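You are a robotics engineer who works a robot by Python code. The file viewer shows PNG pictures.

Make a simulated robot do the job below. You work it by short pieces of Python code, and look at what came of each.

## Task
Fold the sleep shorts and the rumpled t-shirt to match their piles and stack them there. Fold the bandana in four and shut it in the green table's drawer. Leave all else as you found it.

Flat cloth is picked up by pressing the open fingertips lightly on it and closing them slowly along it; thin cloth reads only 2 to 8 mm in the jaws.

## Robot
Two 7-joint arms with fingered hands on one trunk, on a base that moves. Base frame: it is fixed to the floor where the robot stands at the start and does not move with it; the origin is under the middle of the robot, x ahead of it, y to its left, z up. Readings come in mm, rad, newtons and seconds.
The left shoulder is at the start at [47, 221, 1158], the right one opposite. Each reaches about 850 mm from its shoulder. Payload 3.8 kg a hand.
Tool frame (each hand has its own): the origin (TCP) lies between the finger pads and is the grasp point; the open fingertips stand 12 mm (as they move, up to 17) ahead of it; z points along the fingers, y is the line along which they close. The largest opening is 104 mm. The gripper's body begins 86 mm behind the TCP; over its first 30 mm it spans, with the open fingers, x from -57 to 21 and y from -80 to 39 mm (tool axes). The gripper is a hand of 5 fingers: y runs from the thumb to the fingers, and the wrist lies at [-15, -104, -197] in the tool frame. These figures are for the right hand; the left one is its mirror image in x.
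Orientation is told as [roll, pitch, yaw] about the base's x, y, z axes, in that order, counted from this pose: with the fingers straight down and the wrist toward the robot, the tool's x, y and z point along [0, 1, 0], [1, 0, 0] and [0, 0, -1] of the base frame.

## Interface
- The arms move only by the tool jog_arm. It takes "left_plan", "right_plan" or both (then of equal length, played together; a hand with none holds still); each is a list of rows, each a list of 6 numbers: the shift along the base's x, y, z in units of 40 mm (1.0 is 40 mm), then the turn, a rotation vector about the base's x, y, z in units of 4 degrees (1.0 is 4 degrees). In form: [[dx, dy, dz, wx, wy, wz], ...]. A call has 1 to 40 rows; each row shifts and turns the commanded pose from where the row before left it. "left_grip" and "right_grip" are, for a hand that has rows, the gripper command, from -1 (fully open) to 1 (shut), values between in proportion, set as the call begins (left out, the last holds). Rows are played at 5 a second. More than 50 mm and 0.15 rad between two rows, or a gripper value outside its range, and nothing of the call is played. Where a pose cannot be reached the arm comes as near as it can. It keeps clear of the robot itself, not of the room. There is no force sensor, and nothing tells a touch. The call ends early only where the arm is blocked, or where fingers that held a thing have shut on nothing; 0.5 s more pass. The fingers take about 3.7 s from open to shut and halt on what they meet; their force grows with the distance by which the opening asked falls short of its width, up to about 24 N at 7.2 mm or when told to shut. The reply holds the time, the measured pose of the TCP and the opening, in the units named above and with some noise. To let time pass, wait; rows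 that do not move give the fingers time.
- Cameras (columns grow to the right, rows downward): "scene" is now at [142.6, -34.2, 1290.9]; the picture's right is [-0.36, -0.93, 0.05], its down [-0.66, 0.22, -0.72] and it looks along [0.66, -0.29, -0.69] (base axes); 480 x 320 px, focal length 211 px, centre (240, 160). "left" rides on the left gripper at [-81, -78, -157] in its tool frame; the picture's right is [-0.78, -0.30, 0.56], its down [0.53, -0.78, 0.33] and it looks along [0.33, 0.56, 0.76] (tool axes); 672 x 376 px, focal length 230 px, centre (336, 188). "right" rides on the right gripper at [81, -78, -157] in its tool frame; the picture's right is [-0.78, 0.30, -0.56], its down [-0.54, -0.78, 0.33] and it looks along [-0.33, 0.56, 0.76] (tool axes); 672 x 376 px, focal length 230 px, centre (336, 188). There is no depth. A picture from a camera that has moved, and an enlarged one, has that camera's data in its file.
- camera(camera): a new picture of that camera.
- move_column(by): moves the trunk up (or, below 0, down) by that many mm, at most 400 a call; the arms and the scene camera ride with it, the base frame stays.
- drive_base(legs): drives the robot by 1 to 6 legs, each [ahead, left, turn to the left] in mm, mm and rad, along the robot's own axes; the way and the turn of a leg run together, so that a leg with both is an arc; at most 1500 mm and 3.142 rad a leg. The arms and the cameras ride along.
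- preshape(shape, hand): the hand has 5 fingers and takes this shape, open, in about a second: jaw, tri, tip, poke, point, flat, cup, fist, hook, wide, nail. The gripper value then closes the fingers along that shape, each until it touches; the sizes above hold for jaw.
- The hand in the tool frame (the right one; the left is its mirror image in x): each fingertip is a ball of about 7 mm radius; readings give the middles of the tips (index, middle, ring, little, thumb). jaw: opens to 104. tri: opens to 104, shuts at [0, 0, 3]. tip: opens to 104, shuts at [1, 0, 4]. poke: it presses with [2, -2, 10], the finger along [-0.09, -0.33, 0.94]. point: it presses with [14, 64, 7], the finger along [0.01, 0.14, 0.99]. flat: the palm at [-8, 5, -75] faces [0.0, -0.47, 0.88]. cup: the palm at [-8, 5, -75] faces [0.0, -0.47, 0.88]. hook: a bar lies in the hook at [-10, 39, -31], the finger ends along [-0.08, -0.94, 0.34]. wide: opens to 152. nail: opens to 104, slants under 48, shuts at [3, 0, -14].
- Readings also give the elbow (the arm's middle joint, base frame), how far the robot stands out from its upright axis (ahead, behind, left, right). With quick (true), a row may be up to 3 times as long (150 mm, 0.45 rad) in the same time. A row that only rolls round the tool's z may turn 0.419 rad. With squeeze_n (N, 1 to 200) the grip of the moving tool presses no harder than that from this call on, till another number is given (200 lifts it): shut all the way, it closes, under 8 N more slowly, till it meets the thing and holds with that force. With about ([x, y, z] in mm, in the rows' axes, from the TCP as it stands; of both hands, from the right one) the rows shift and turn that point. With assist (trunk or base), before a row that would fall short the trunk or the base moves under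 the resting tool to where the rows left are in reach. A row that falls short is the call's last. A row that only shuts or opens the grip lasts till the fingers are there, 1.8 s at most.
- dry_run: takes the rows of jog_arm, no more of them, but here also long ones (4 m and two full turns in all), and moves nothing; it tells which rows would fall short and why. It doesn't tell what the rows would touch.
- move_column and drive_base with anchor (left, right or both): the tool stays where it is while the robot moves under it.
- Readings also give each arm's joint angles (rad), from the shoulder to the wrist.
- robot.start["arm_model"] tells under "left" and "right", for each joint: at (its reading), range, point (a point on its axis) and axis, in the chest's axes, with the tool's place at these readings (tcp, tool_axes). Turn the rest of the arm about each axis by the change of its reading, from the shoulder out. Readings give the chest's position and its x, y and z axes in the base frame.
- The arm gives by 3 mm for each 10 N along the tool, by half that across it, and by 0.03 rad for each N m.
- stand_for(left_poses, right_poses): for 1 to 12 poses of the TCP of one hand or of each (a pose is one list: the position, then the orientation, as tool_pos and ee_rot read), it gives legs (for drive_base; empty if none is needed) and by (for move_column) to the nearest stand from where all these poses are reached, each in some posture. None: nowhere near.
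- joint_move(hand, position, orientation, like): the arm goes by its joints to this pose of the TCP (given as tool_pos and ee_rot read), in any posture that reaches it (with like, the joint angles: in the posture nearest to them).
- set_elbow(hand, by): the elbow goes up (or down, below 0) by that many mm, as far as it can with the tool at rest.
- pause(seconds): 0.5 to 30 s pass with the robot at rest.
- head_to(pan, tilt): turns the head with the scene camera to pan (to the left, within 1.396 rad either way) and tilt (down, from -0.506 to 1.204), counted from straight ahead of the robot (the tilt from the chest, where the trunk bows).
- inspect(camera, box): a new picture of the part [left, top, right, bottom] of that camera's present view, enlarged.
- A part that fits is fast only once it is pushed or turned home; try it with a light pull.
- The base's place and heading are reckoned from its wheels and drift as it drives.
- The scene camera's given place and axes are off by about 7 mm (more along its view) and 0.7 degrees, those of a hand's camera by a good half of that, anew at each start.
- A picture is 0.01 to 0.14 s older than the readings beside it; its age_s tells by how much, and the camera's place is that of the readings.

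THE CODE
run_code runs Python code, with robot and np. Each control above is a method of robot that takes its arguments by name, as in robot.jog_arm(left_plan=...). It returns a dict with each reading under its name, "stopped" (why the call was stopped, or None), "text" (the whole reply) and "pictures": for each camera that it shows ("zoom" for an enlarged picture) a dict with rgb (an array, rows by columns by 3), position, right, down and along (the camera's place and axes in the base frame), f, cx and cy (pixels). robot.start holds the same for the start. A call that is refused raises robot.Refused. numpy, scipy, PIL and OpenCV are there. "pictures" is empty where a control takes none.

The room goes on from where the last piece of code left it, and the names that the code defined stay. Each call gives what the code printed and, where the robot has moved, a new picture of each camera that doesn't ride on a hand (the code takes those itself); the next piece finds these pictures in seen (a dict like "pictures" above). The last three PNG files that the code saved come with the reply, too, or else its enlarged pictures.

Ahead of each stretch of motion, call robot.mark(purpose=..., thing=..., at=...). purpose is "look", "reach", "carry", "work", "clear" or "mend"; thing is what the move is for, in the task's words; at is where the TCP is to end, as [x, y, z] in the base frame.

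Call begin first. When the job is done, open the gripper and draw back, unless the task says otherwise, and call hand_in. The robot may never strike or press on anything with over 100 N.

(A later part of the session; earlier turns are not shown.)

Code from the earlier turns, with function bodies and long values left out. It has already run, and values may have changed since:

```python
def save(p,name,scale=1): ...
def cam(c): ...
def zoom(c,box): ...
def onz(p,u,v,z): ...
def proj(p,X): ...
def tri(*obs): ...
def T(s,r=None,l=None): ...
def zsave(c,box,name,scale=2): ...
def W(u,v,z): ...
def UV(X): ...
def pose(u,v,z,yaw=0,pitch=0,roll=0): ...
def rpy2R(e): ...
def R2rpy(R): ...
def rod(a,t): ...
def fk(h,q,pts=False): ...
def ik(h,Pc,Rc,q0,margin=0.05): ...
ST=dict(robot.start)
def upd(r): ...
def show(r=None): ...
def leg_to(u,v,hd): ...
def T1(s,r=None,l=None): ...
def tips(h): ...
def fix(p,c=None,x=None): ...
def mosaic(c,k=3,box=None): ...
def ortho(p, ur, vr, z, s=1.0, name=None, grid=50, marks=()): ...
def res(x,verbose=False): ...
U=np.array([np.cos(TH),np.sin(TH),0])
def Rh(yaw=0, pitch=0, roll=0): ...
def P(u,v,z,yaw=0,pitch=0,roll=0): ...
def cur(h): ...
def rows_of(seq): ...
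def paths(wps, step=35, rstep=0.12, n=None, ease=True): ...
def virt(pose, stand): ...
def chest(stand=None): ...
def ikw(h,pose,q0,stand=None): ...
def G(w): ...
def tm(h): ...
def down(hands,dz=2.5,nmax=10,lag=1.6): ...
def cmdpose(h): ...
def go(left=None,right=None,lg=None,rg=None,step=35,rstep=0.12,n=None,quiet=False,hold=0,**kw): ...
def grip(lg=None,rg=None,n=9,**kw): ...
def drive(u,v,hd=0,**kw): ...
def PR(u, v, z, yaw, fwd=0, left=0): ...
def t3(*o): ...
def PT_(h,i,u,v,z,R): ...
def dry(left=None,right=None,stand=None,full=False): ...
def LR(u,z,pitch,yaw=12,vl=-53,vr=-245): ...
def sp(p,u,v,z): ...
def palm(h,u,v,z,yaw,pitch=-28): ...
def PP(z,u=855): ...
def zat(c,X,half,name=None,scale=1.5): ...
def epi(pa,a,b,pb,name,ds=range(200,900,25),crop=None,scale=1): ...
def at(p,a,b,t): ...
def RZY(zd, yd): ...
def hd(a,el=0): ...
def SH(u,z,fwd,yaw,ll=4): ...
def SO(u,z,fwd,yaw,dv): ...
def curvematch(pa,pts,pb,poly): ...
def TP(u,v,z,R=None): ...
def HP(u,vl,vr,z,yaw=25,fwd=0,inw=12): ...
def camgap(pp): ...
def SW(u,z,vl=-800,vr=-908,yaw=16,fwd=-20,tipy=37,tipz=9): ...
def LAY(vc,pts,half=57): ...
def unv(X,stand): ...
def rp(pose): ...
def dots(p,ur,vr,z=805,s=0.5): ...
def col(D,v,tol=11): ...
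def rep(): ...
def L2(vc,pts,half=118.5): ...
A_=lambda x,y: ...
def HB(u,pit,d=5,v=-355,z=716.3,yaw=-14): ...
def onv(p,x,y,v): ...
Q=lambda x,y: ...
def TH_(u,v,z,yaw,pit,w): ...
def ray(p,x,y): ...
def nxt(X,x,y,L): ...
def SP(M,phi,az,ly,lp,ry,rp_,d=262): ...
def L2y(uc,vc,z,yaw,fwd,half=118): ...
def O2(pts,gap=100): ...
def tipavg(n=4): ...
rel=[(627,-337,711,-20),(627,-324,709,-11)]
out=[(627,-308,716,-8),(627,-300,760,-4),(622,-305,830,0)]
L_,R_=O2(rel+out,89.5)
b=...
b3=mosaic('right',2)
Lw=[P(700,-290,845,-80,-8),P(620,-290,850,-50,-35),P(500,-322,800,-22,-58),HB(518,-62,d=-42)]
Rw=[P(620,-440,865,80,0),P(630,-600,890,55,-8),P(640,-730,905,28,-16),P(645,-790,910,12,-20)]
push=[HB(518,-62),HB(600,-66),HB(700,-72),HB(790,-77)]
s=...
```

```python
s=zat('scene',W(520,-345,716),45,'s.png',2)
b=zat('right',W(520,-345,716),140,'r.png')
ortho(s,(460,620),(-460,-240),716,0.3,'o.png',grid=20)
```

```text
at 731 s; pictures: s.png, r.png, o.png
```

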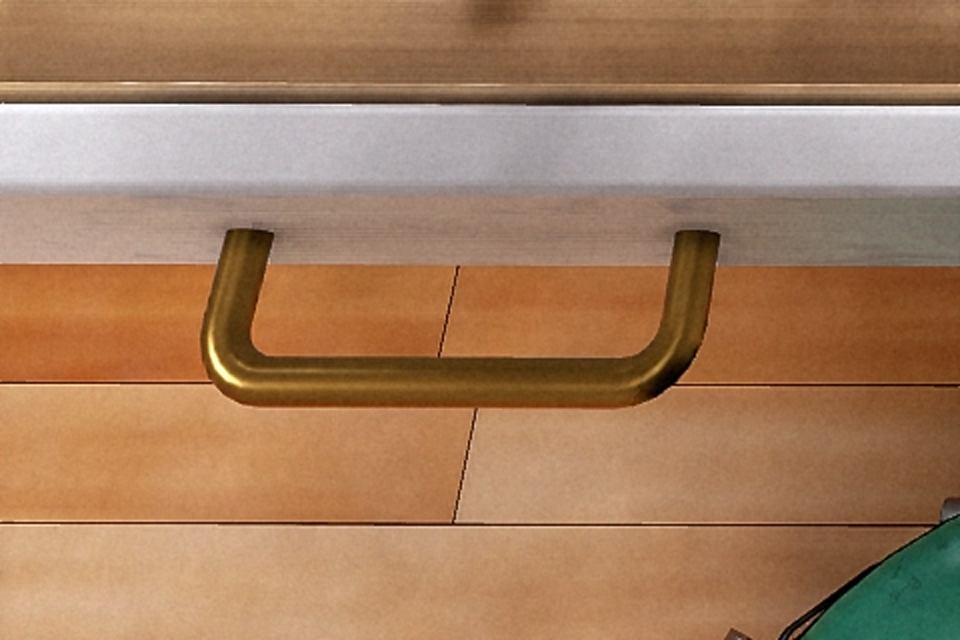

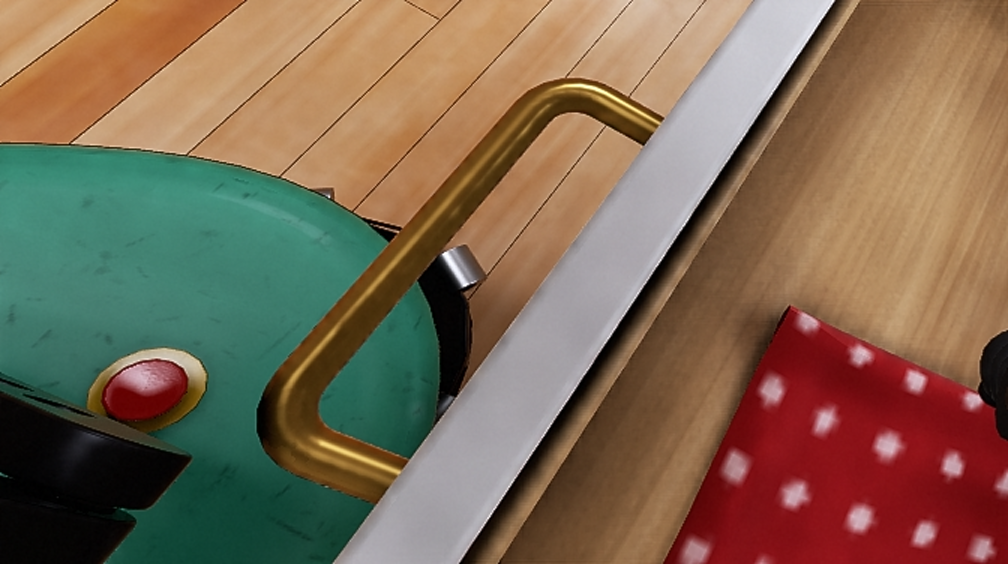

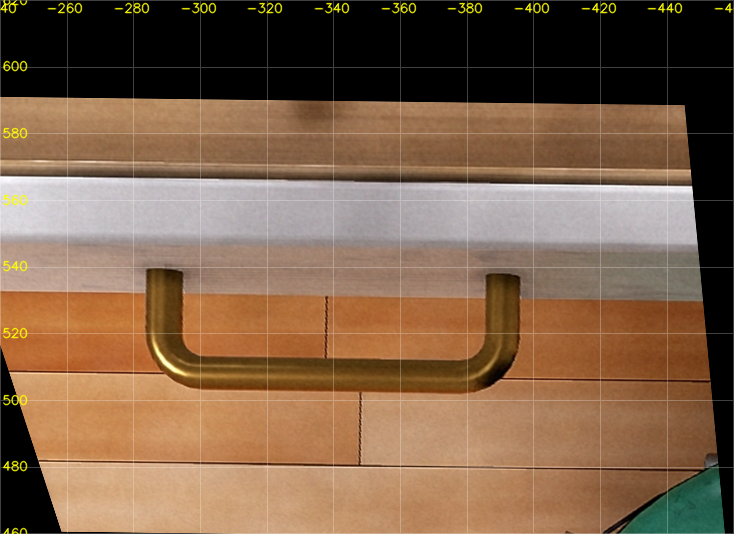

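```python
Lw=[P(700,-290,845,-80,-8),P(620,-290,850,-50,-35),P(495,-322,800,-22,-58),HB(504,-62,d=-42,v=-351)]
Rw=[P(630,-440,860,80,0),P(690,-600,875,55,-6),P(730,-730,890,28,-10),P(740,-800,895,12,-12)]
push=[HB(504,-62,v=-351),HB(600,-66,v=-351),HB(700,-72,v=-351),HB(790,-77,v=-351)]
if dry(left=Lw+push,right=Rw):
    robot.mark(purpose='reach',thing="green table's drawer",at=list(HB(504,-62,v=-351)[0]))
    go(left=Lw,right=Rw,lg=G(40),step=30)
    a=zat('left',W(510,-345,716),200,'l.png')
    s=zat('scene',W(510,-345,716),60,'s.png',2)
    print(tm('left'))
```

```text
every row is in reach
left uvz [ 468.2 -342.3  737.2] rot [0.0, -1.08, -0.02] w 39.6 q [-1.03, -0.1, 0.22, 1.81, 2.72, -1.2, -2.73]
right uvz [ 738.1 -799.7  895.4] rot [0.0, -0.21, 0.44] w 43.2 q [0.92, 1.61, -1.13, 2.42, 0.59, -0.73, 1.05]
t 736.9 base [419.1, -466.5, 0.232] uv [ 301.7 -549.8    0. ] chest [426.7, -463.5, 1158.4] bow 0.135 out [500.0, 360.0, 330.0, 580.0]
[array([ 481.8, -351.9,  758.8]), array([ 486.2, -335.9,  759. ]), array([ 487.3, -318.1,  762.2]), array([ 482.1, -301.4,  769.7]), array([ 458.6, -339.6,  710.9])]
at 737 s; pictures: scene, l.png, s.png
```

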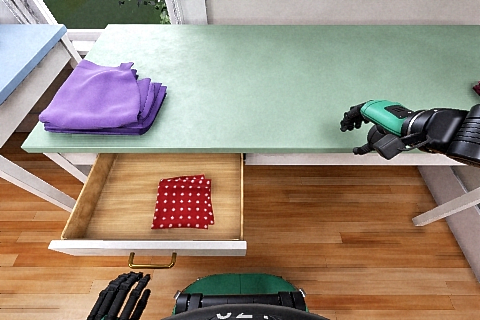

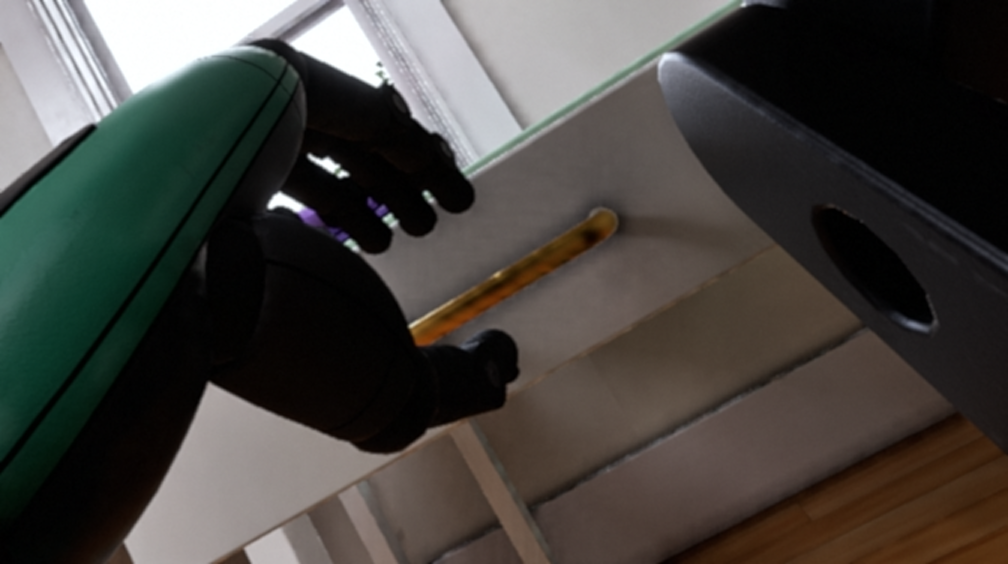

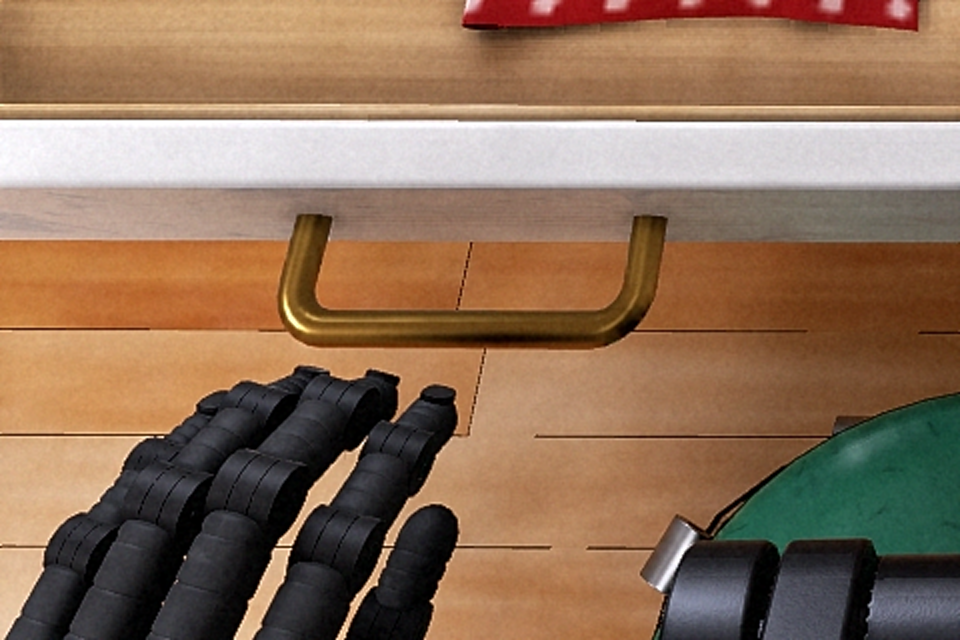

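```python
print('thumb seen',UV(onz(s,436,531,711)),'index seen',UV(onz(s,432,414,759)),'bar seen',UV(onz(s,450,329,716)))
print('bar tri',t3((s,610,325),(a,597,228)))
for u in(500,505,510,518):
    o,d=ray(a,500,286);t=(u-UV(o)[0])/(d@U);print(u,UV(o+t*d))
```

```text
thumb seen [ 457.8 -342.3  711. ] index seen [ 482.5 -353.1  759. ] bar seen [ 507.8 -336.8  716. ]
bar tri (array([ 508.1, -385. ,  716. ]), array([5.2, 4. ]))
500 [ 500.  -344.2  716.5]
505 [ 505.  -343.5  716. ]
510 [ 510.  -342.8  715.5]
518 [ 518.  -341.6  714.7]
at 737 s; pictures: none, as the robot has not moved
```

```python
go(left=[HB(508,-62,v=-350)],step=14,quiet=True)
grip(lg=1,n=7,squeeze_n=18)
robot.mark(purpose='work',thing="green table's drawer",at=list(HB(787,-77,v=-350)[0]))
go(left=[HB(520,-62.5,v=-350),HB(600,-66,v=-350),HB(700,-72,v=-350),HB(768,-77,v=-350)],step=14)
print(UV(cur('left')[0]-HB(768,-77,v=-350)[0]))
a=zat('left',W(790,-345,716),300,'l.png')
s=zat('scene',W(790,-345,740),110,'s.png',2)
```

```text
widths 0.5 43.2
left off by [-4.6 -1.1  0.3]
left uvz [ 768.1 -352.3  715.5] rot [-0.01, -1.34, -0.01] w 0.0 q [-0.11, -0.02, 0.16, 1.23, 2.73, -1.07, -2.74]
right uvz [ 738.1 -799.5  896.1] rot [0.0, -0.21, 0.44] w 43.2 q [0.92, 1.61, -1.13, 2.42, 0.59, -0.73, 1.05]
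t 745.9 base [419.1, -466.5, 0.232] uv [ 301.7 -549.8    0. ] chest [426.0, -463.8, 1158.8] bow 0.133 out [500.0, 360.0, 320.0, 580.0]
[-4.6 -1.1  0.3]
at 746 s; pictures: scene, l.png, s.png
```

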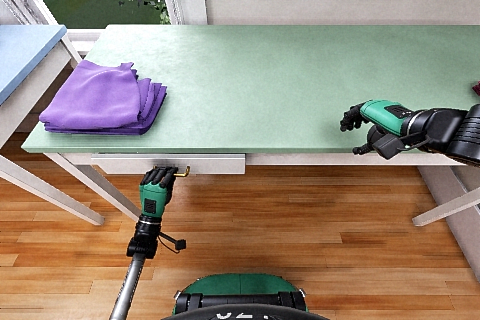

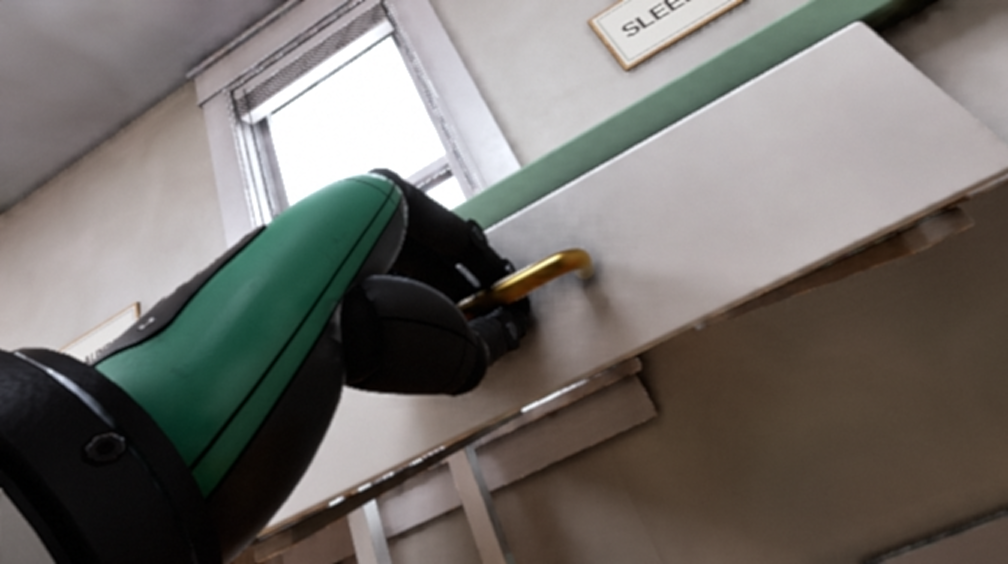

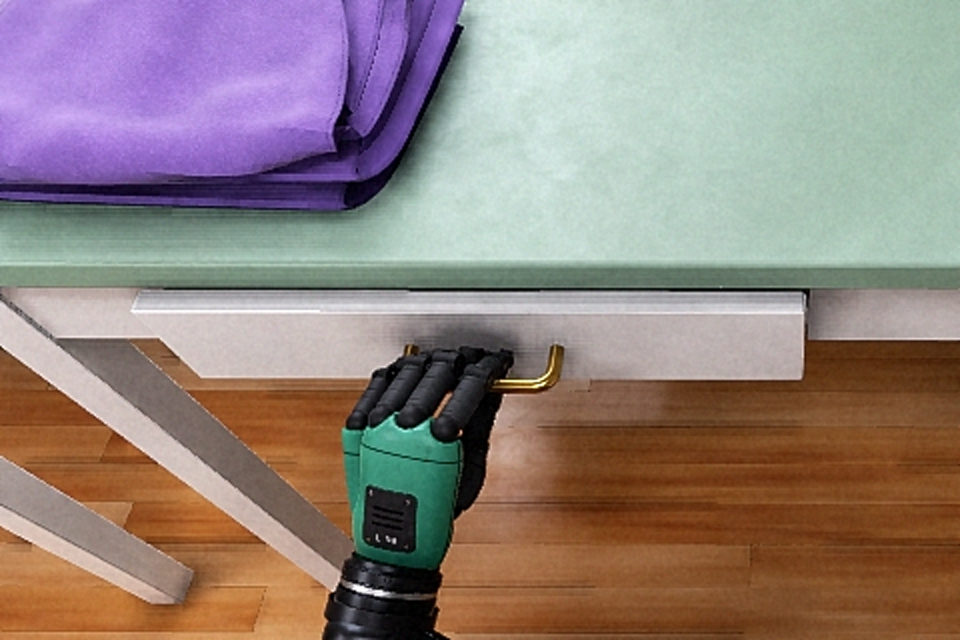

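```python
print('bar',UV(onz(s,520,385,716)),'post base',UV(onz(s,557,347,716)))
print(tm('left'))
for u in(785,797):
    go(left=[HB(u,-80,v=-350,z=715.5)],step=7,quiet=True)
    print(u,UV(cur('left')[0]-HB(u,-80,v=-350,z=715.5)[0]),UV(cur('left')[0]))
    s=zat('scene',W(790,-345,740),110,'s.png',2)
a=zat('left',W(810,-400,730),300,'l.png')
```

```text
bar [ 752.2 -372.1  716. ] post base [ 782.4 -393.7  716. ]
[array([ 771.5, -358.9,  721.2]), array([ 771.8, -342. ,  713.2]), array([ 772.5, -325. ,  715.2]), array([ 768. , -308.3,  725.5]), array([ 768.3, -353.4,  714.9])]
left off by [-4.4 -0.8  0.8]
785 [-4.4 -0.8  0.8] [ 785.3 -352.   715.4]
left off by [-4.7 -0.6  1. ]
797 [-4.7 -0.6  1. ] [ 797.1 -351.8  715.6]
at 748 s; pictures: scene, s.png, l.png
```

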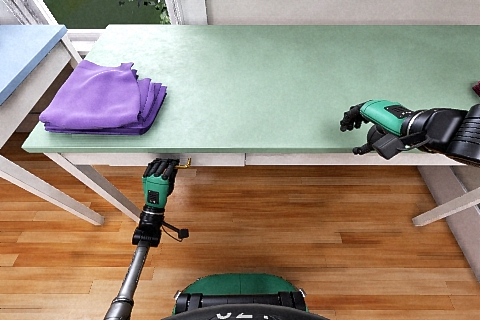

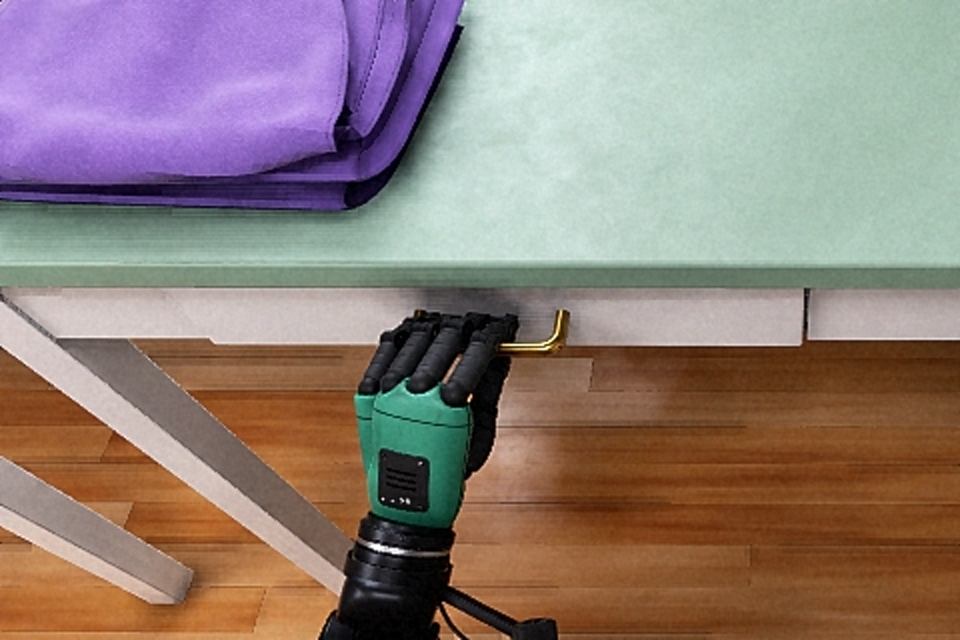

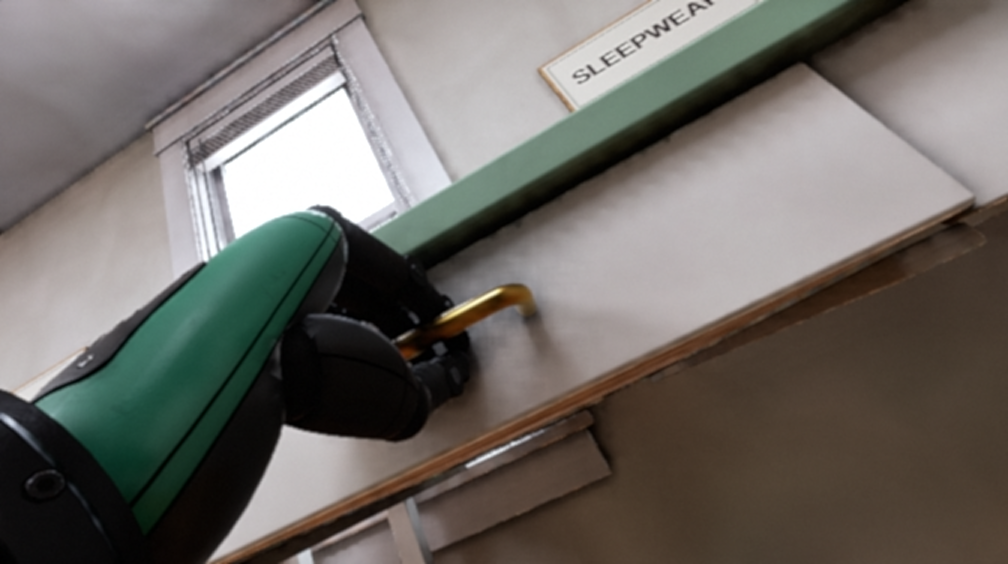

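```python
u=805
go(left=[HB(u,-80,v=-350,z=715.5)],step=4,quiet=True)
print(u,UV(cur('left')[0]-HB(u,-80,v=-350,z=715.5)[0]),UV(cur('left')[0]))
s=zat('scene',W(810,-450,720),60,'s.png',2)
```

```text
left off by [-7.  -0.8  0.9]
805 [-7.  -0.8  0.9] [ 802.8 -352.   715.5]
at 749 s; pictures: scene, s.png
```

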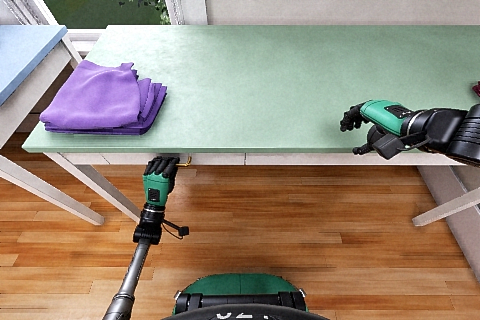

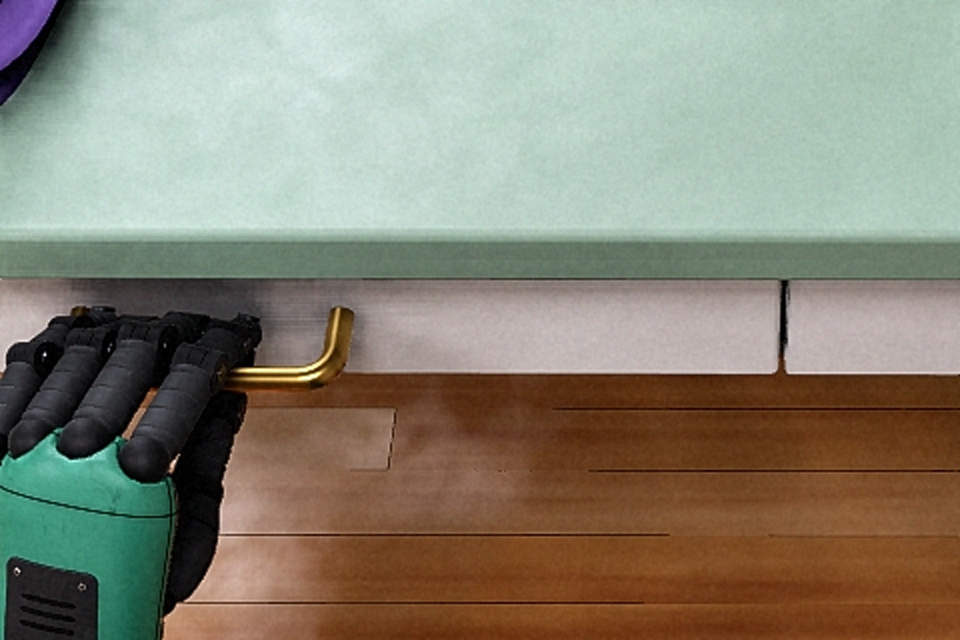

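```python
robot.mark(purpose='clear',thing="green table's drawer",at=list(W(640,-320,790)))
go(left=[HB(794,-80,v=-350,z=715.5)],lg=G(32),n=3,hold=4,quiet=True)
print(ST['left_grip_width'],tm('left'))
Lw=[HB(787,-79,d=-45,v=-350,z=715.5),P(680,-325,745,-14,-70),P(640,-315,790,-12,-60)]
if dry(left=Lw):
    go(left=Lw,step=22)
s=zat('scene',W(810,-350,720),100,'s.png',2)
```

```text
left off by [-4.2  0.1  2.1]
32.4 [array([ 800.7, -358.4,  737.8]), array([ 805.5, -342.7,  741.1]), array([ 805.5, -326.4,  741.1]), array([ 797.1, -308.2,  743.6]), array([ 794.1, -350.7,  691.8])]
every row is in reach
left uvz [ 639.4 -315.6  790.6] rot [0.01, -1.05, 0.01] w 32.0 q [-0.76, -0.01, 0.22, 2.06, 2.58, -0.66, -2.46]
right uvz [ 738.4 -799.4  895.8] rot [0.0, -0.21, 0.44] w 43.2 q [0.92, 1.61, -1.13, 2.42, 0.59, -0.73, 1.05]
t 754.3 base [419.1, -466.4, 0.232] uv [ 301.7 -549.7    0. ] chest [426.4, -463.4, 1159.0] bow 0.134 out [500.0, 360.0, 350.0, 580.0]
at 754 s; pictures: scene, s.png
```

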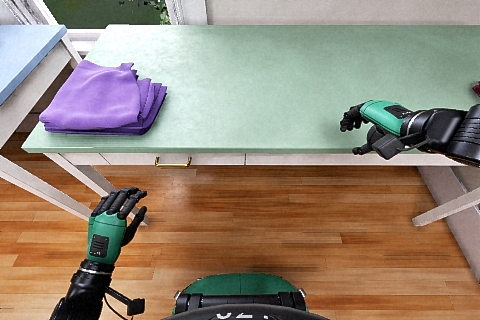

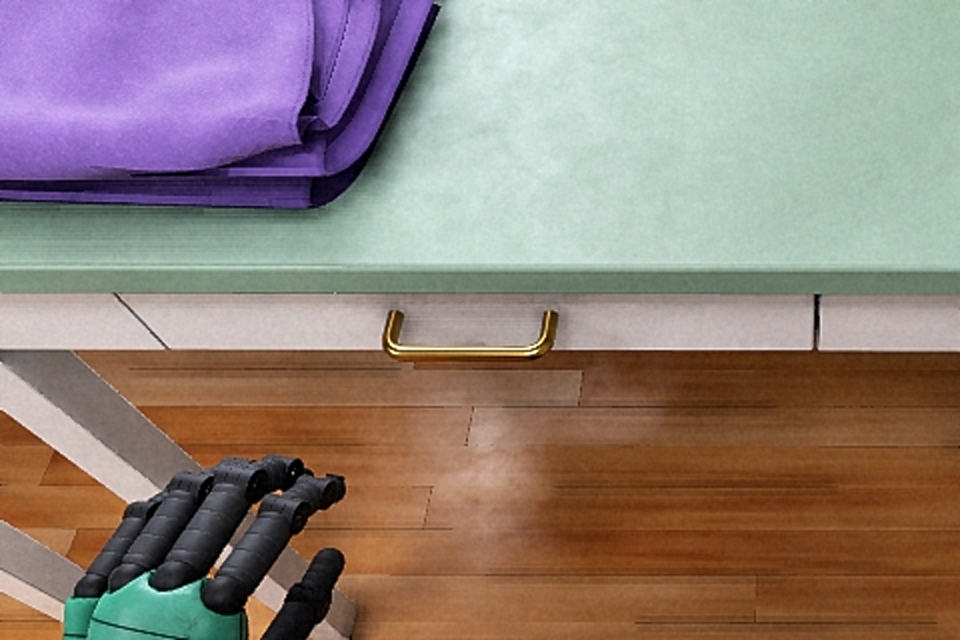

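```python
s=zat('scene',W(980,-160,850),90,'s0.png',2)
robot.mark(purpose='look',thing='t-shirt',at=list(cur('right')[0]))
r=upd(robot.head_to(pan=-0.55,tilt=0.42))
m=mosaic('scene',2);save(m,'s1.png')
s=zat('scene',W(1080,-1400,850),60,'s2.png',2)
```

```text
at 756 s; pictures: scene, s0.png, s1.png, s2.png
```

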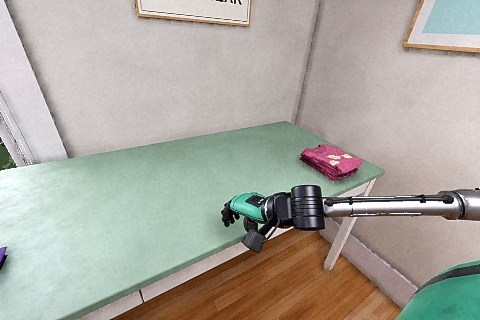

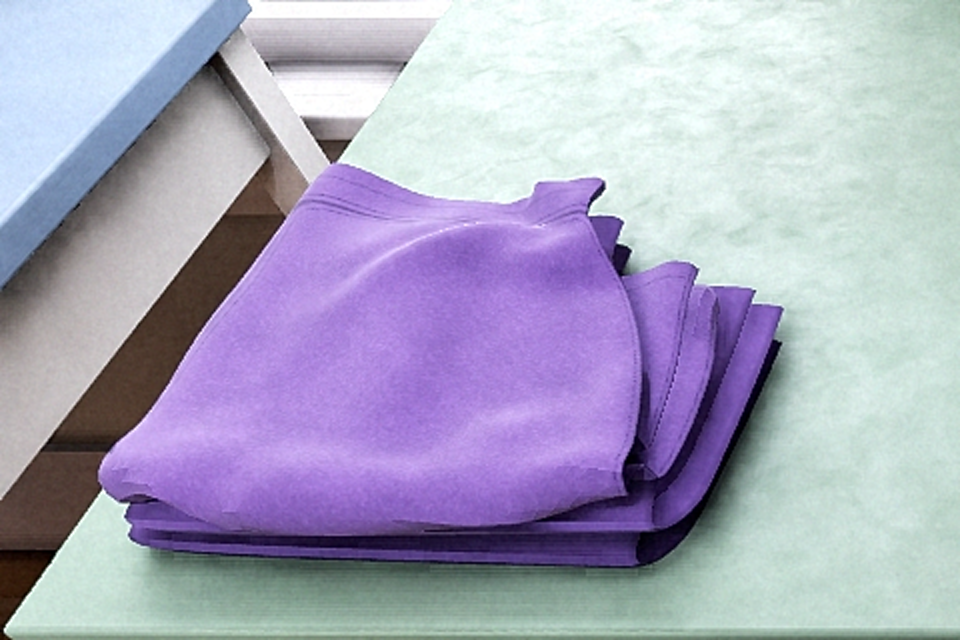

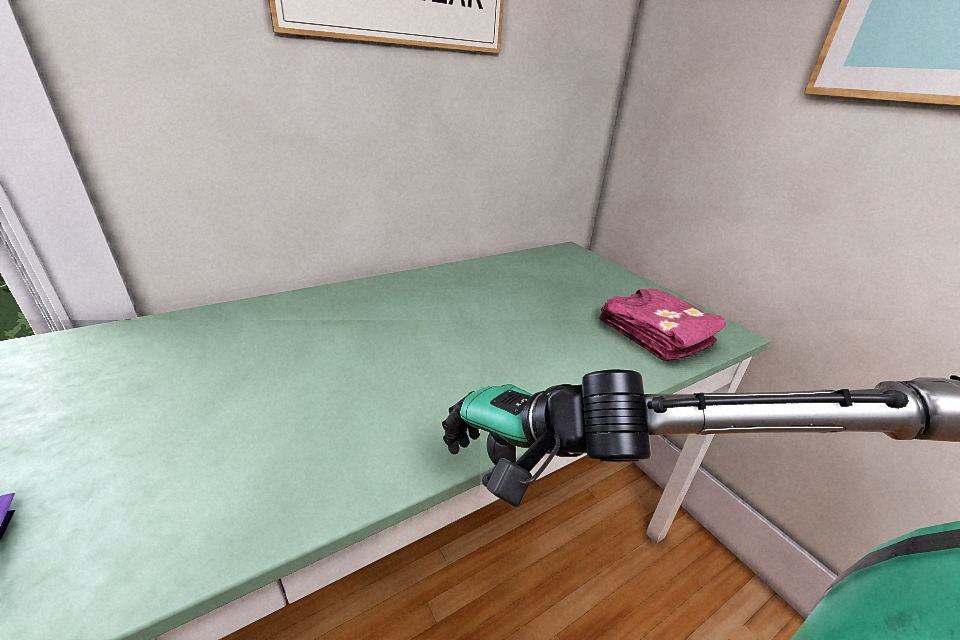

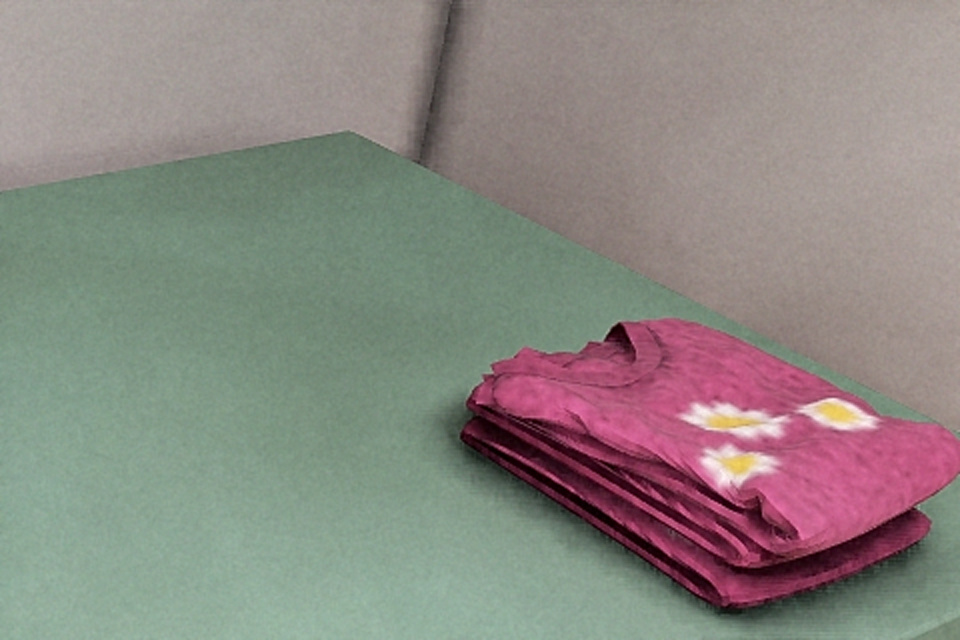

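```python
robot.mark(purpose='clear',thing='bandana',at=list(cur('left')[0]))
grip(-1,-1,n=12)
show()
```

```text
widths 96.1 98.2
left uvz [ 638.5 -315.1  790.5] rot [0.01, -1.05, 0.01] w 96.1 q [-0.76, -0.01, 0.23, 2.06, 2.58, -0.66, -2.46]
right uvz [ 738.4 -799.4  895.8] rot [0.0, -0.21, 0.44] w 98.2 q [0.92, 1.61, -1.13, 2.42, 0.59, -0.73, 1.05]
t 759.4 base [419.1, -466.4, 0.232] uv [ 301.7 -549.7    0. ] chest [426.4, -463.4, 1159.0] bow 0.134 out [510.0, 360.0, 350.0, 580.0]
at 760 s; pictures: scene
```

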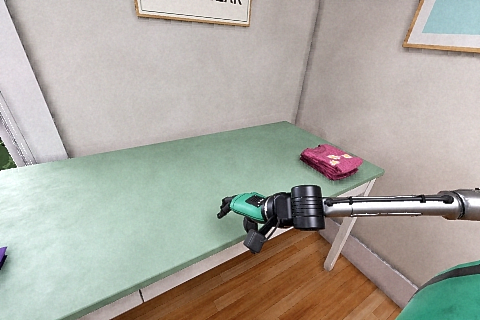

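Request:
hand_in()

```text
Handed in.
```

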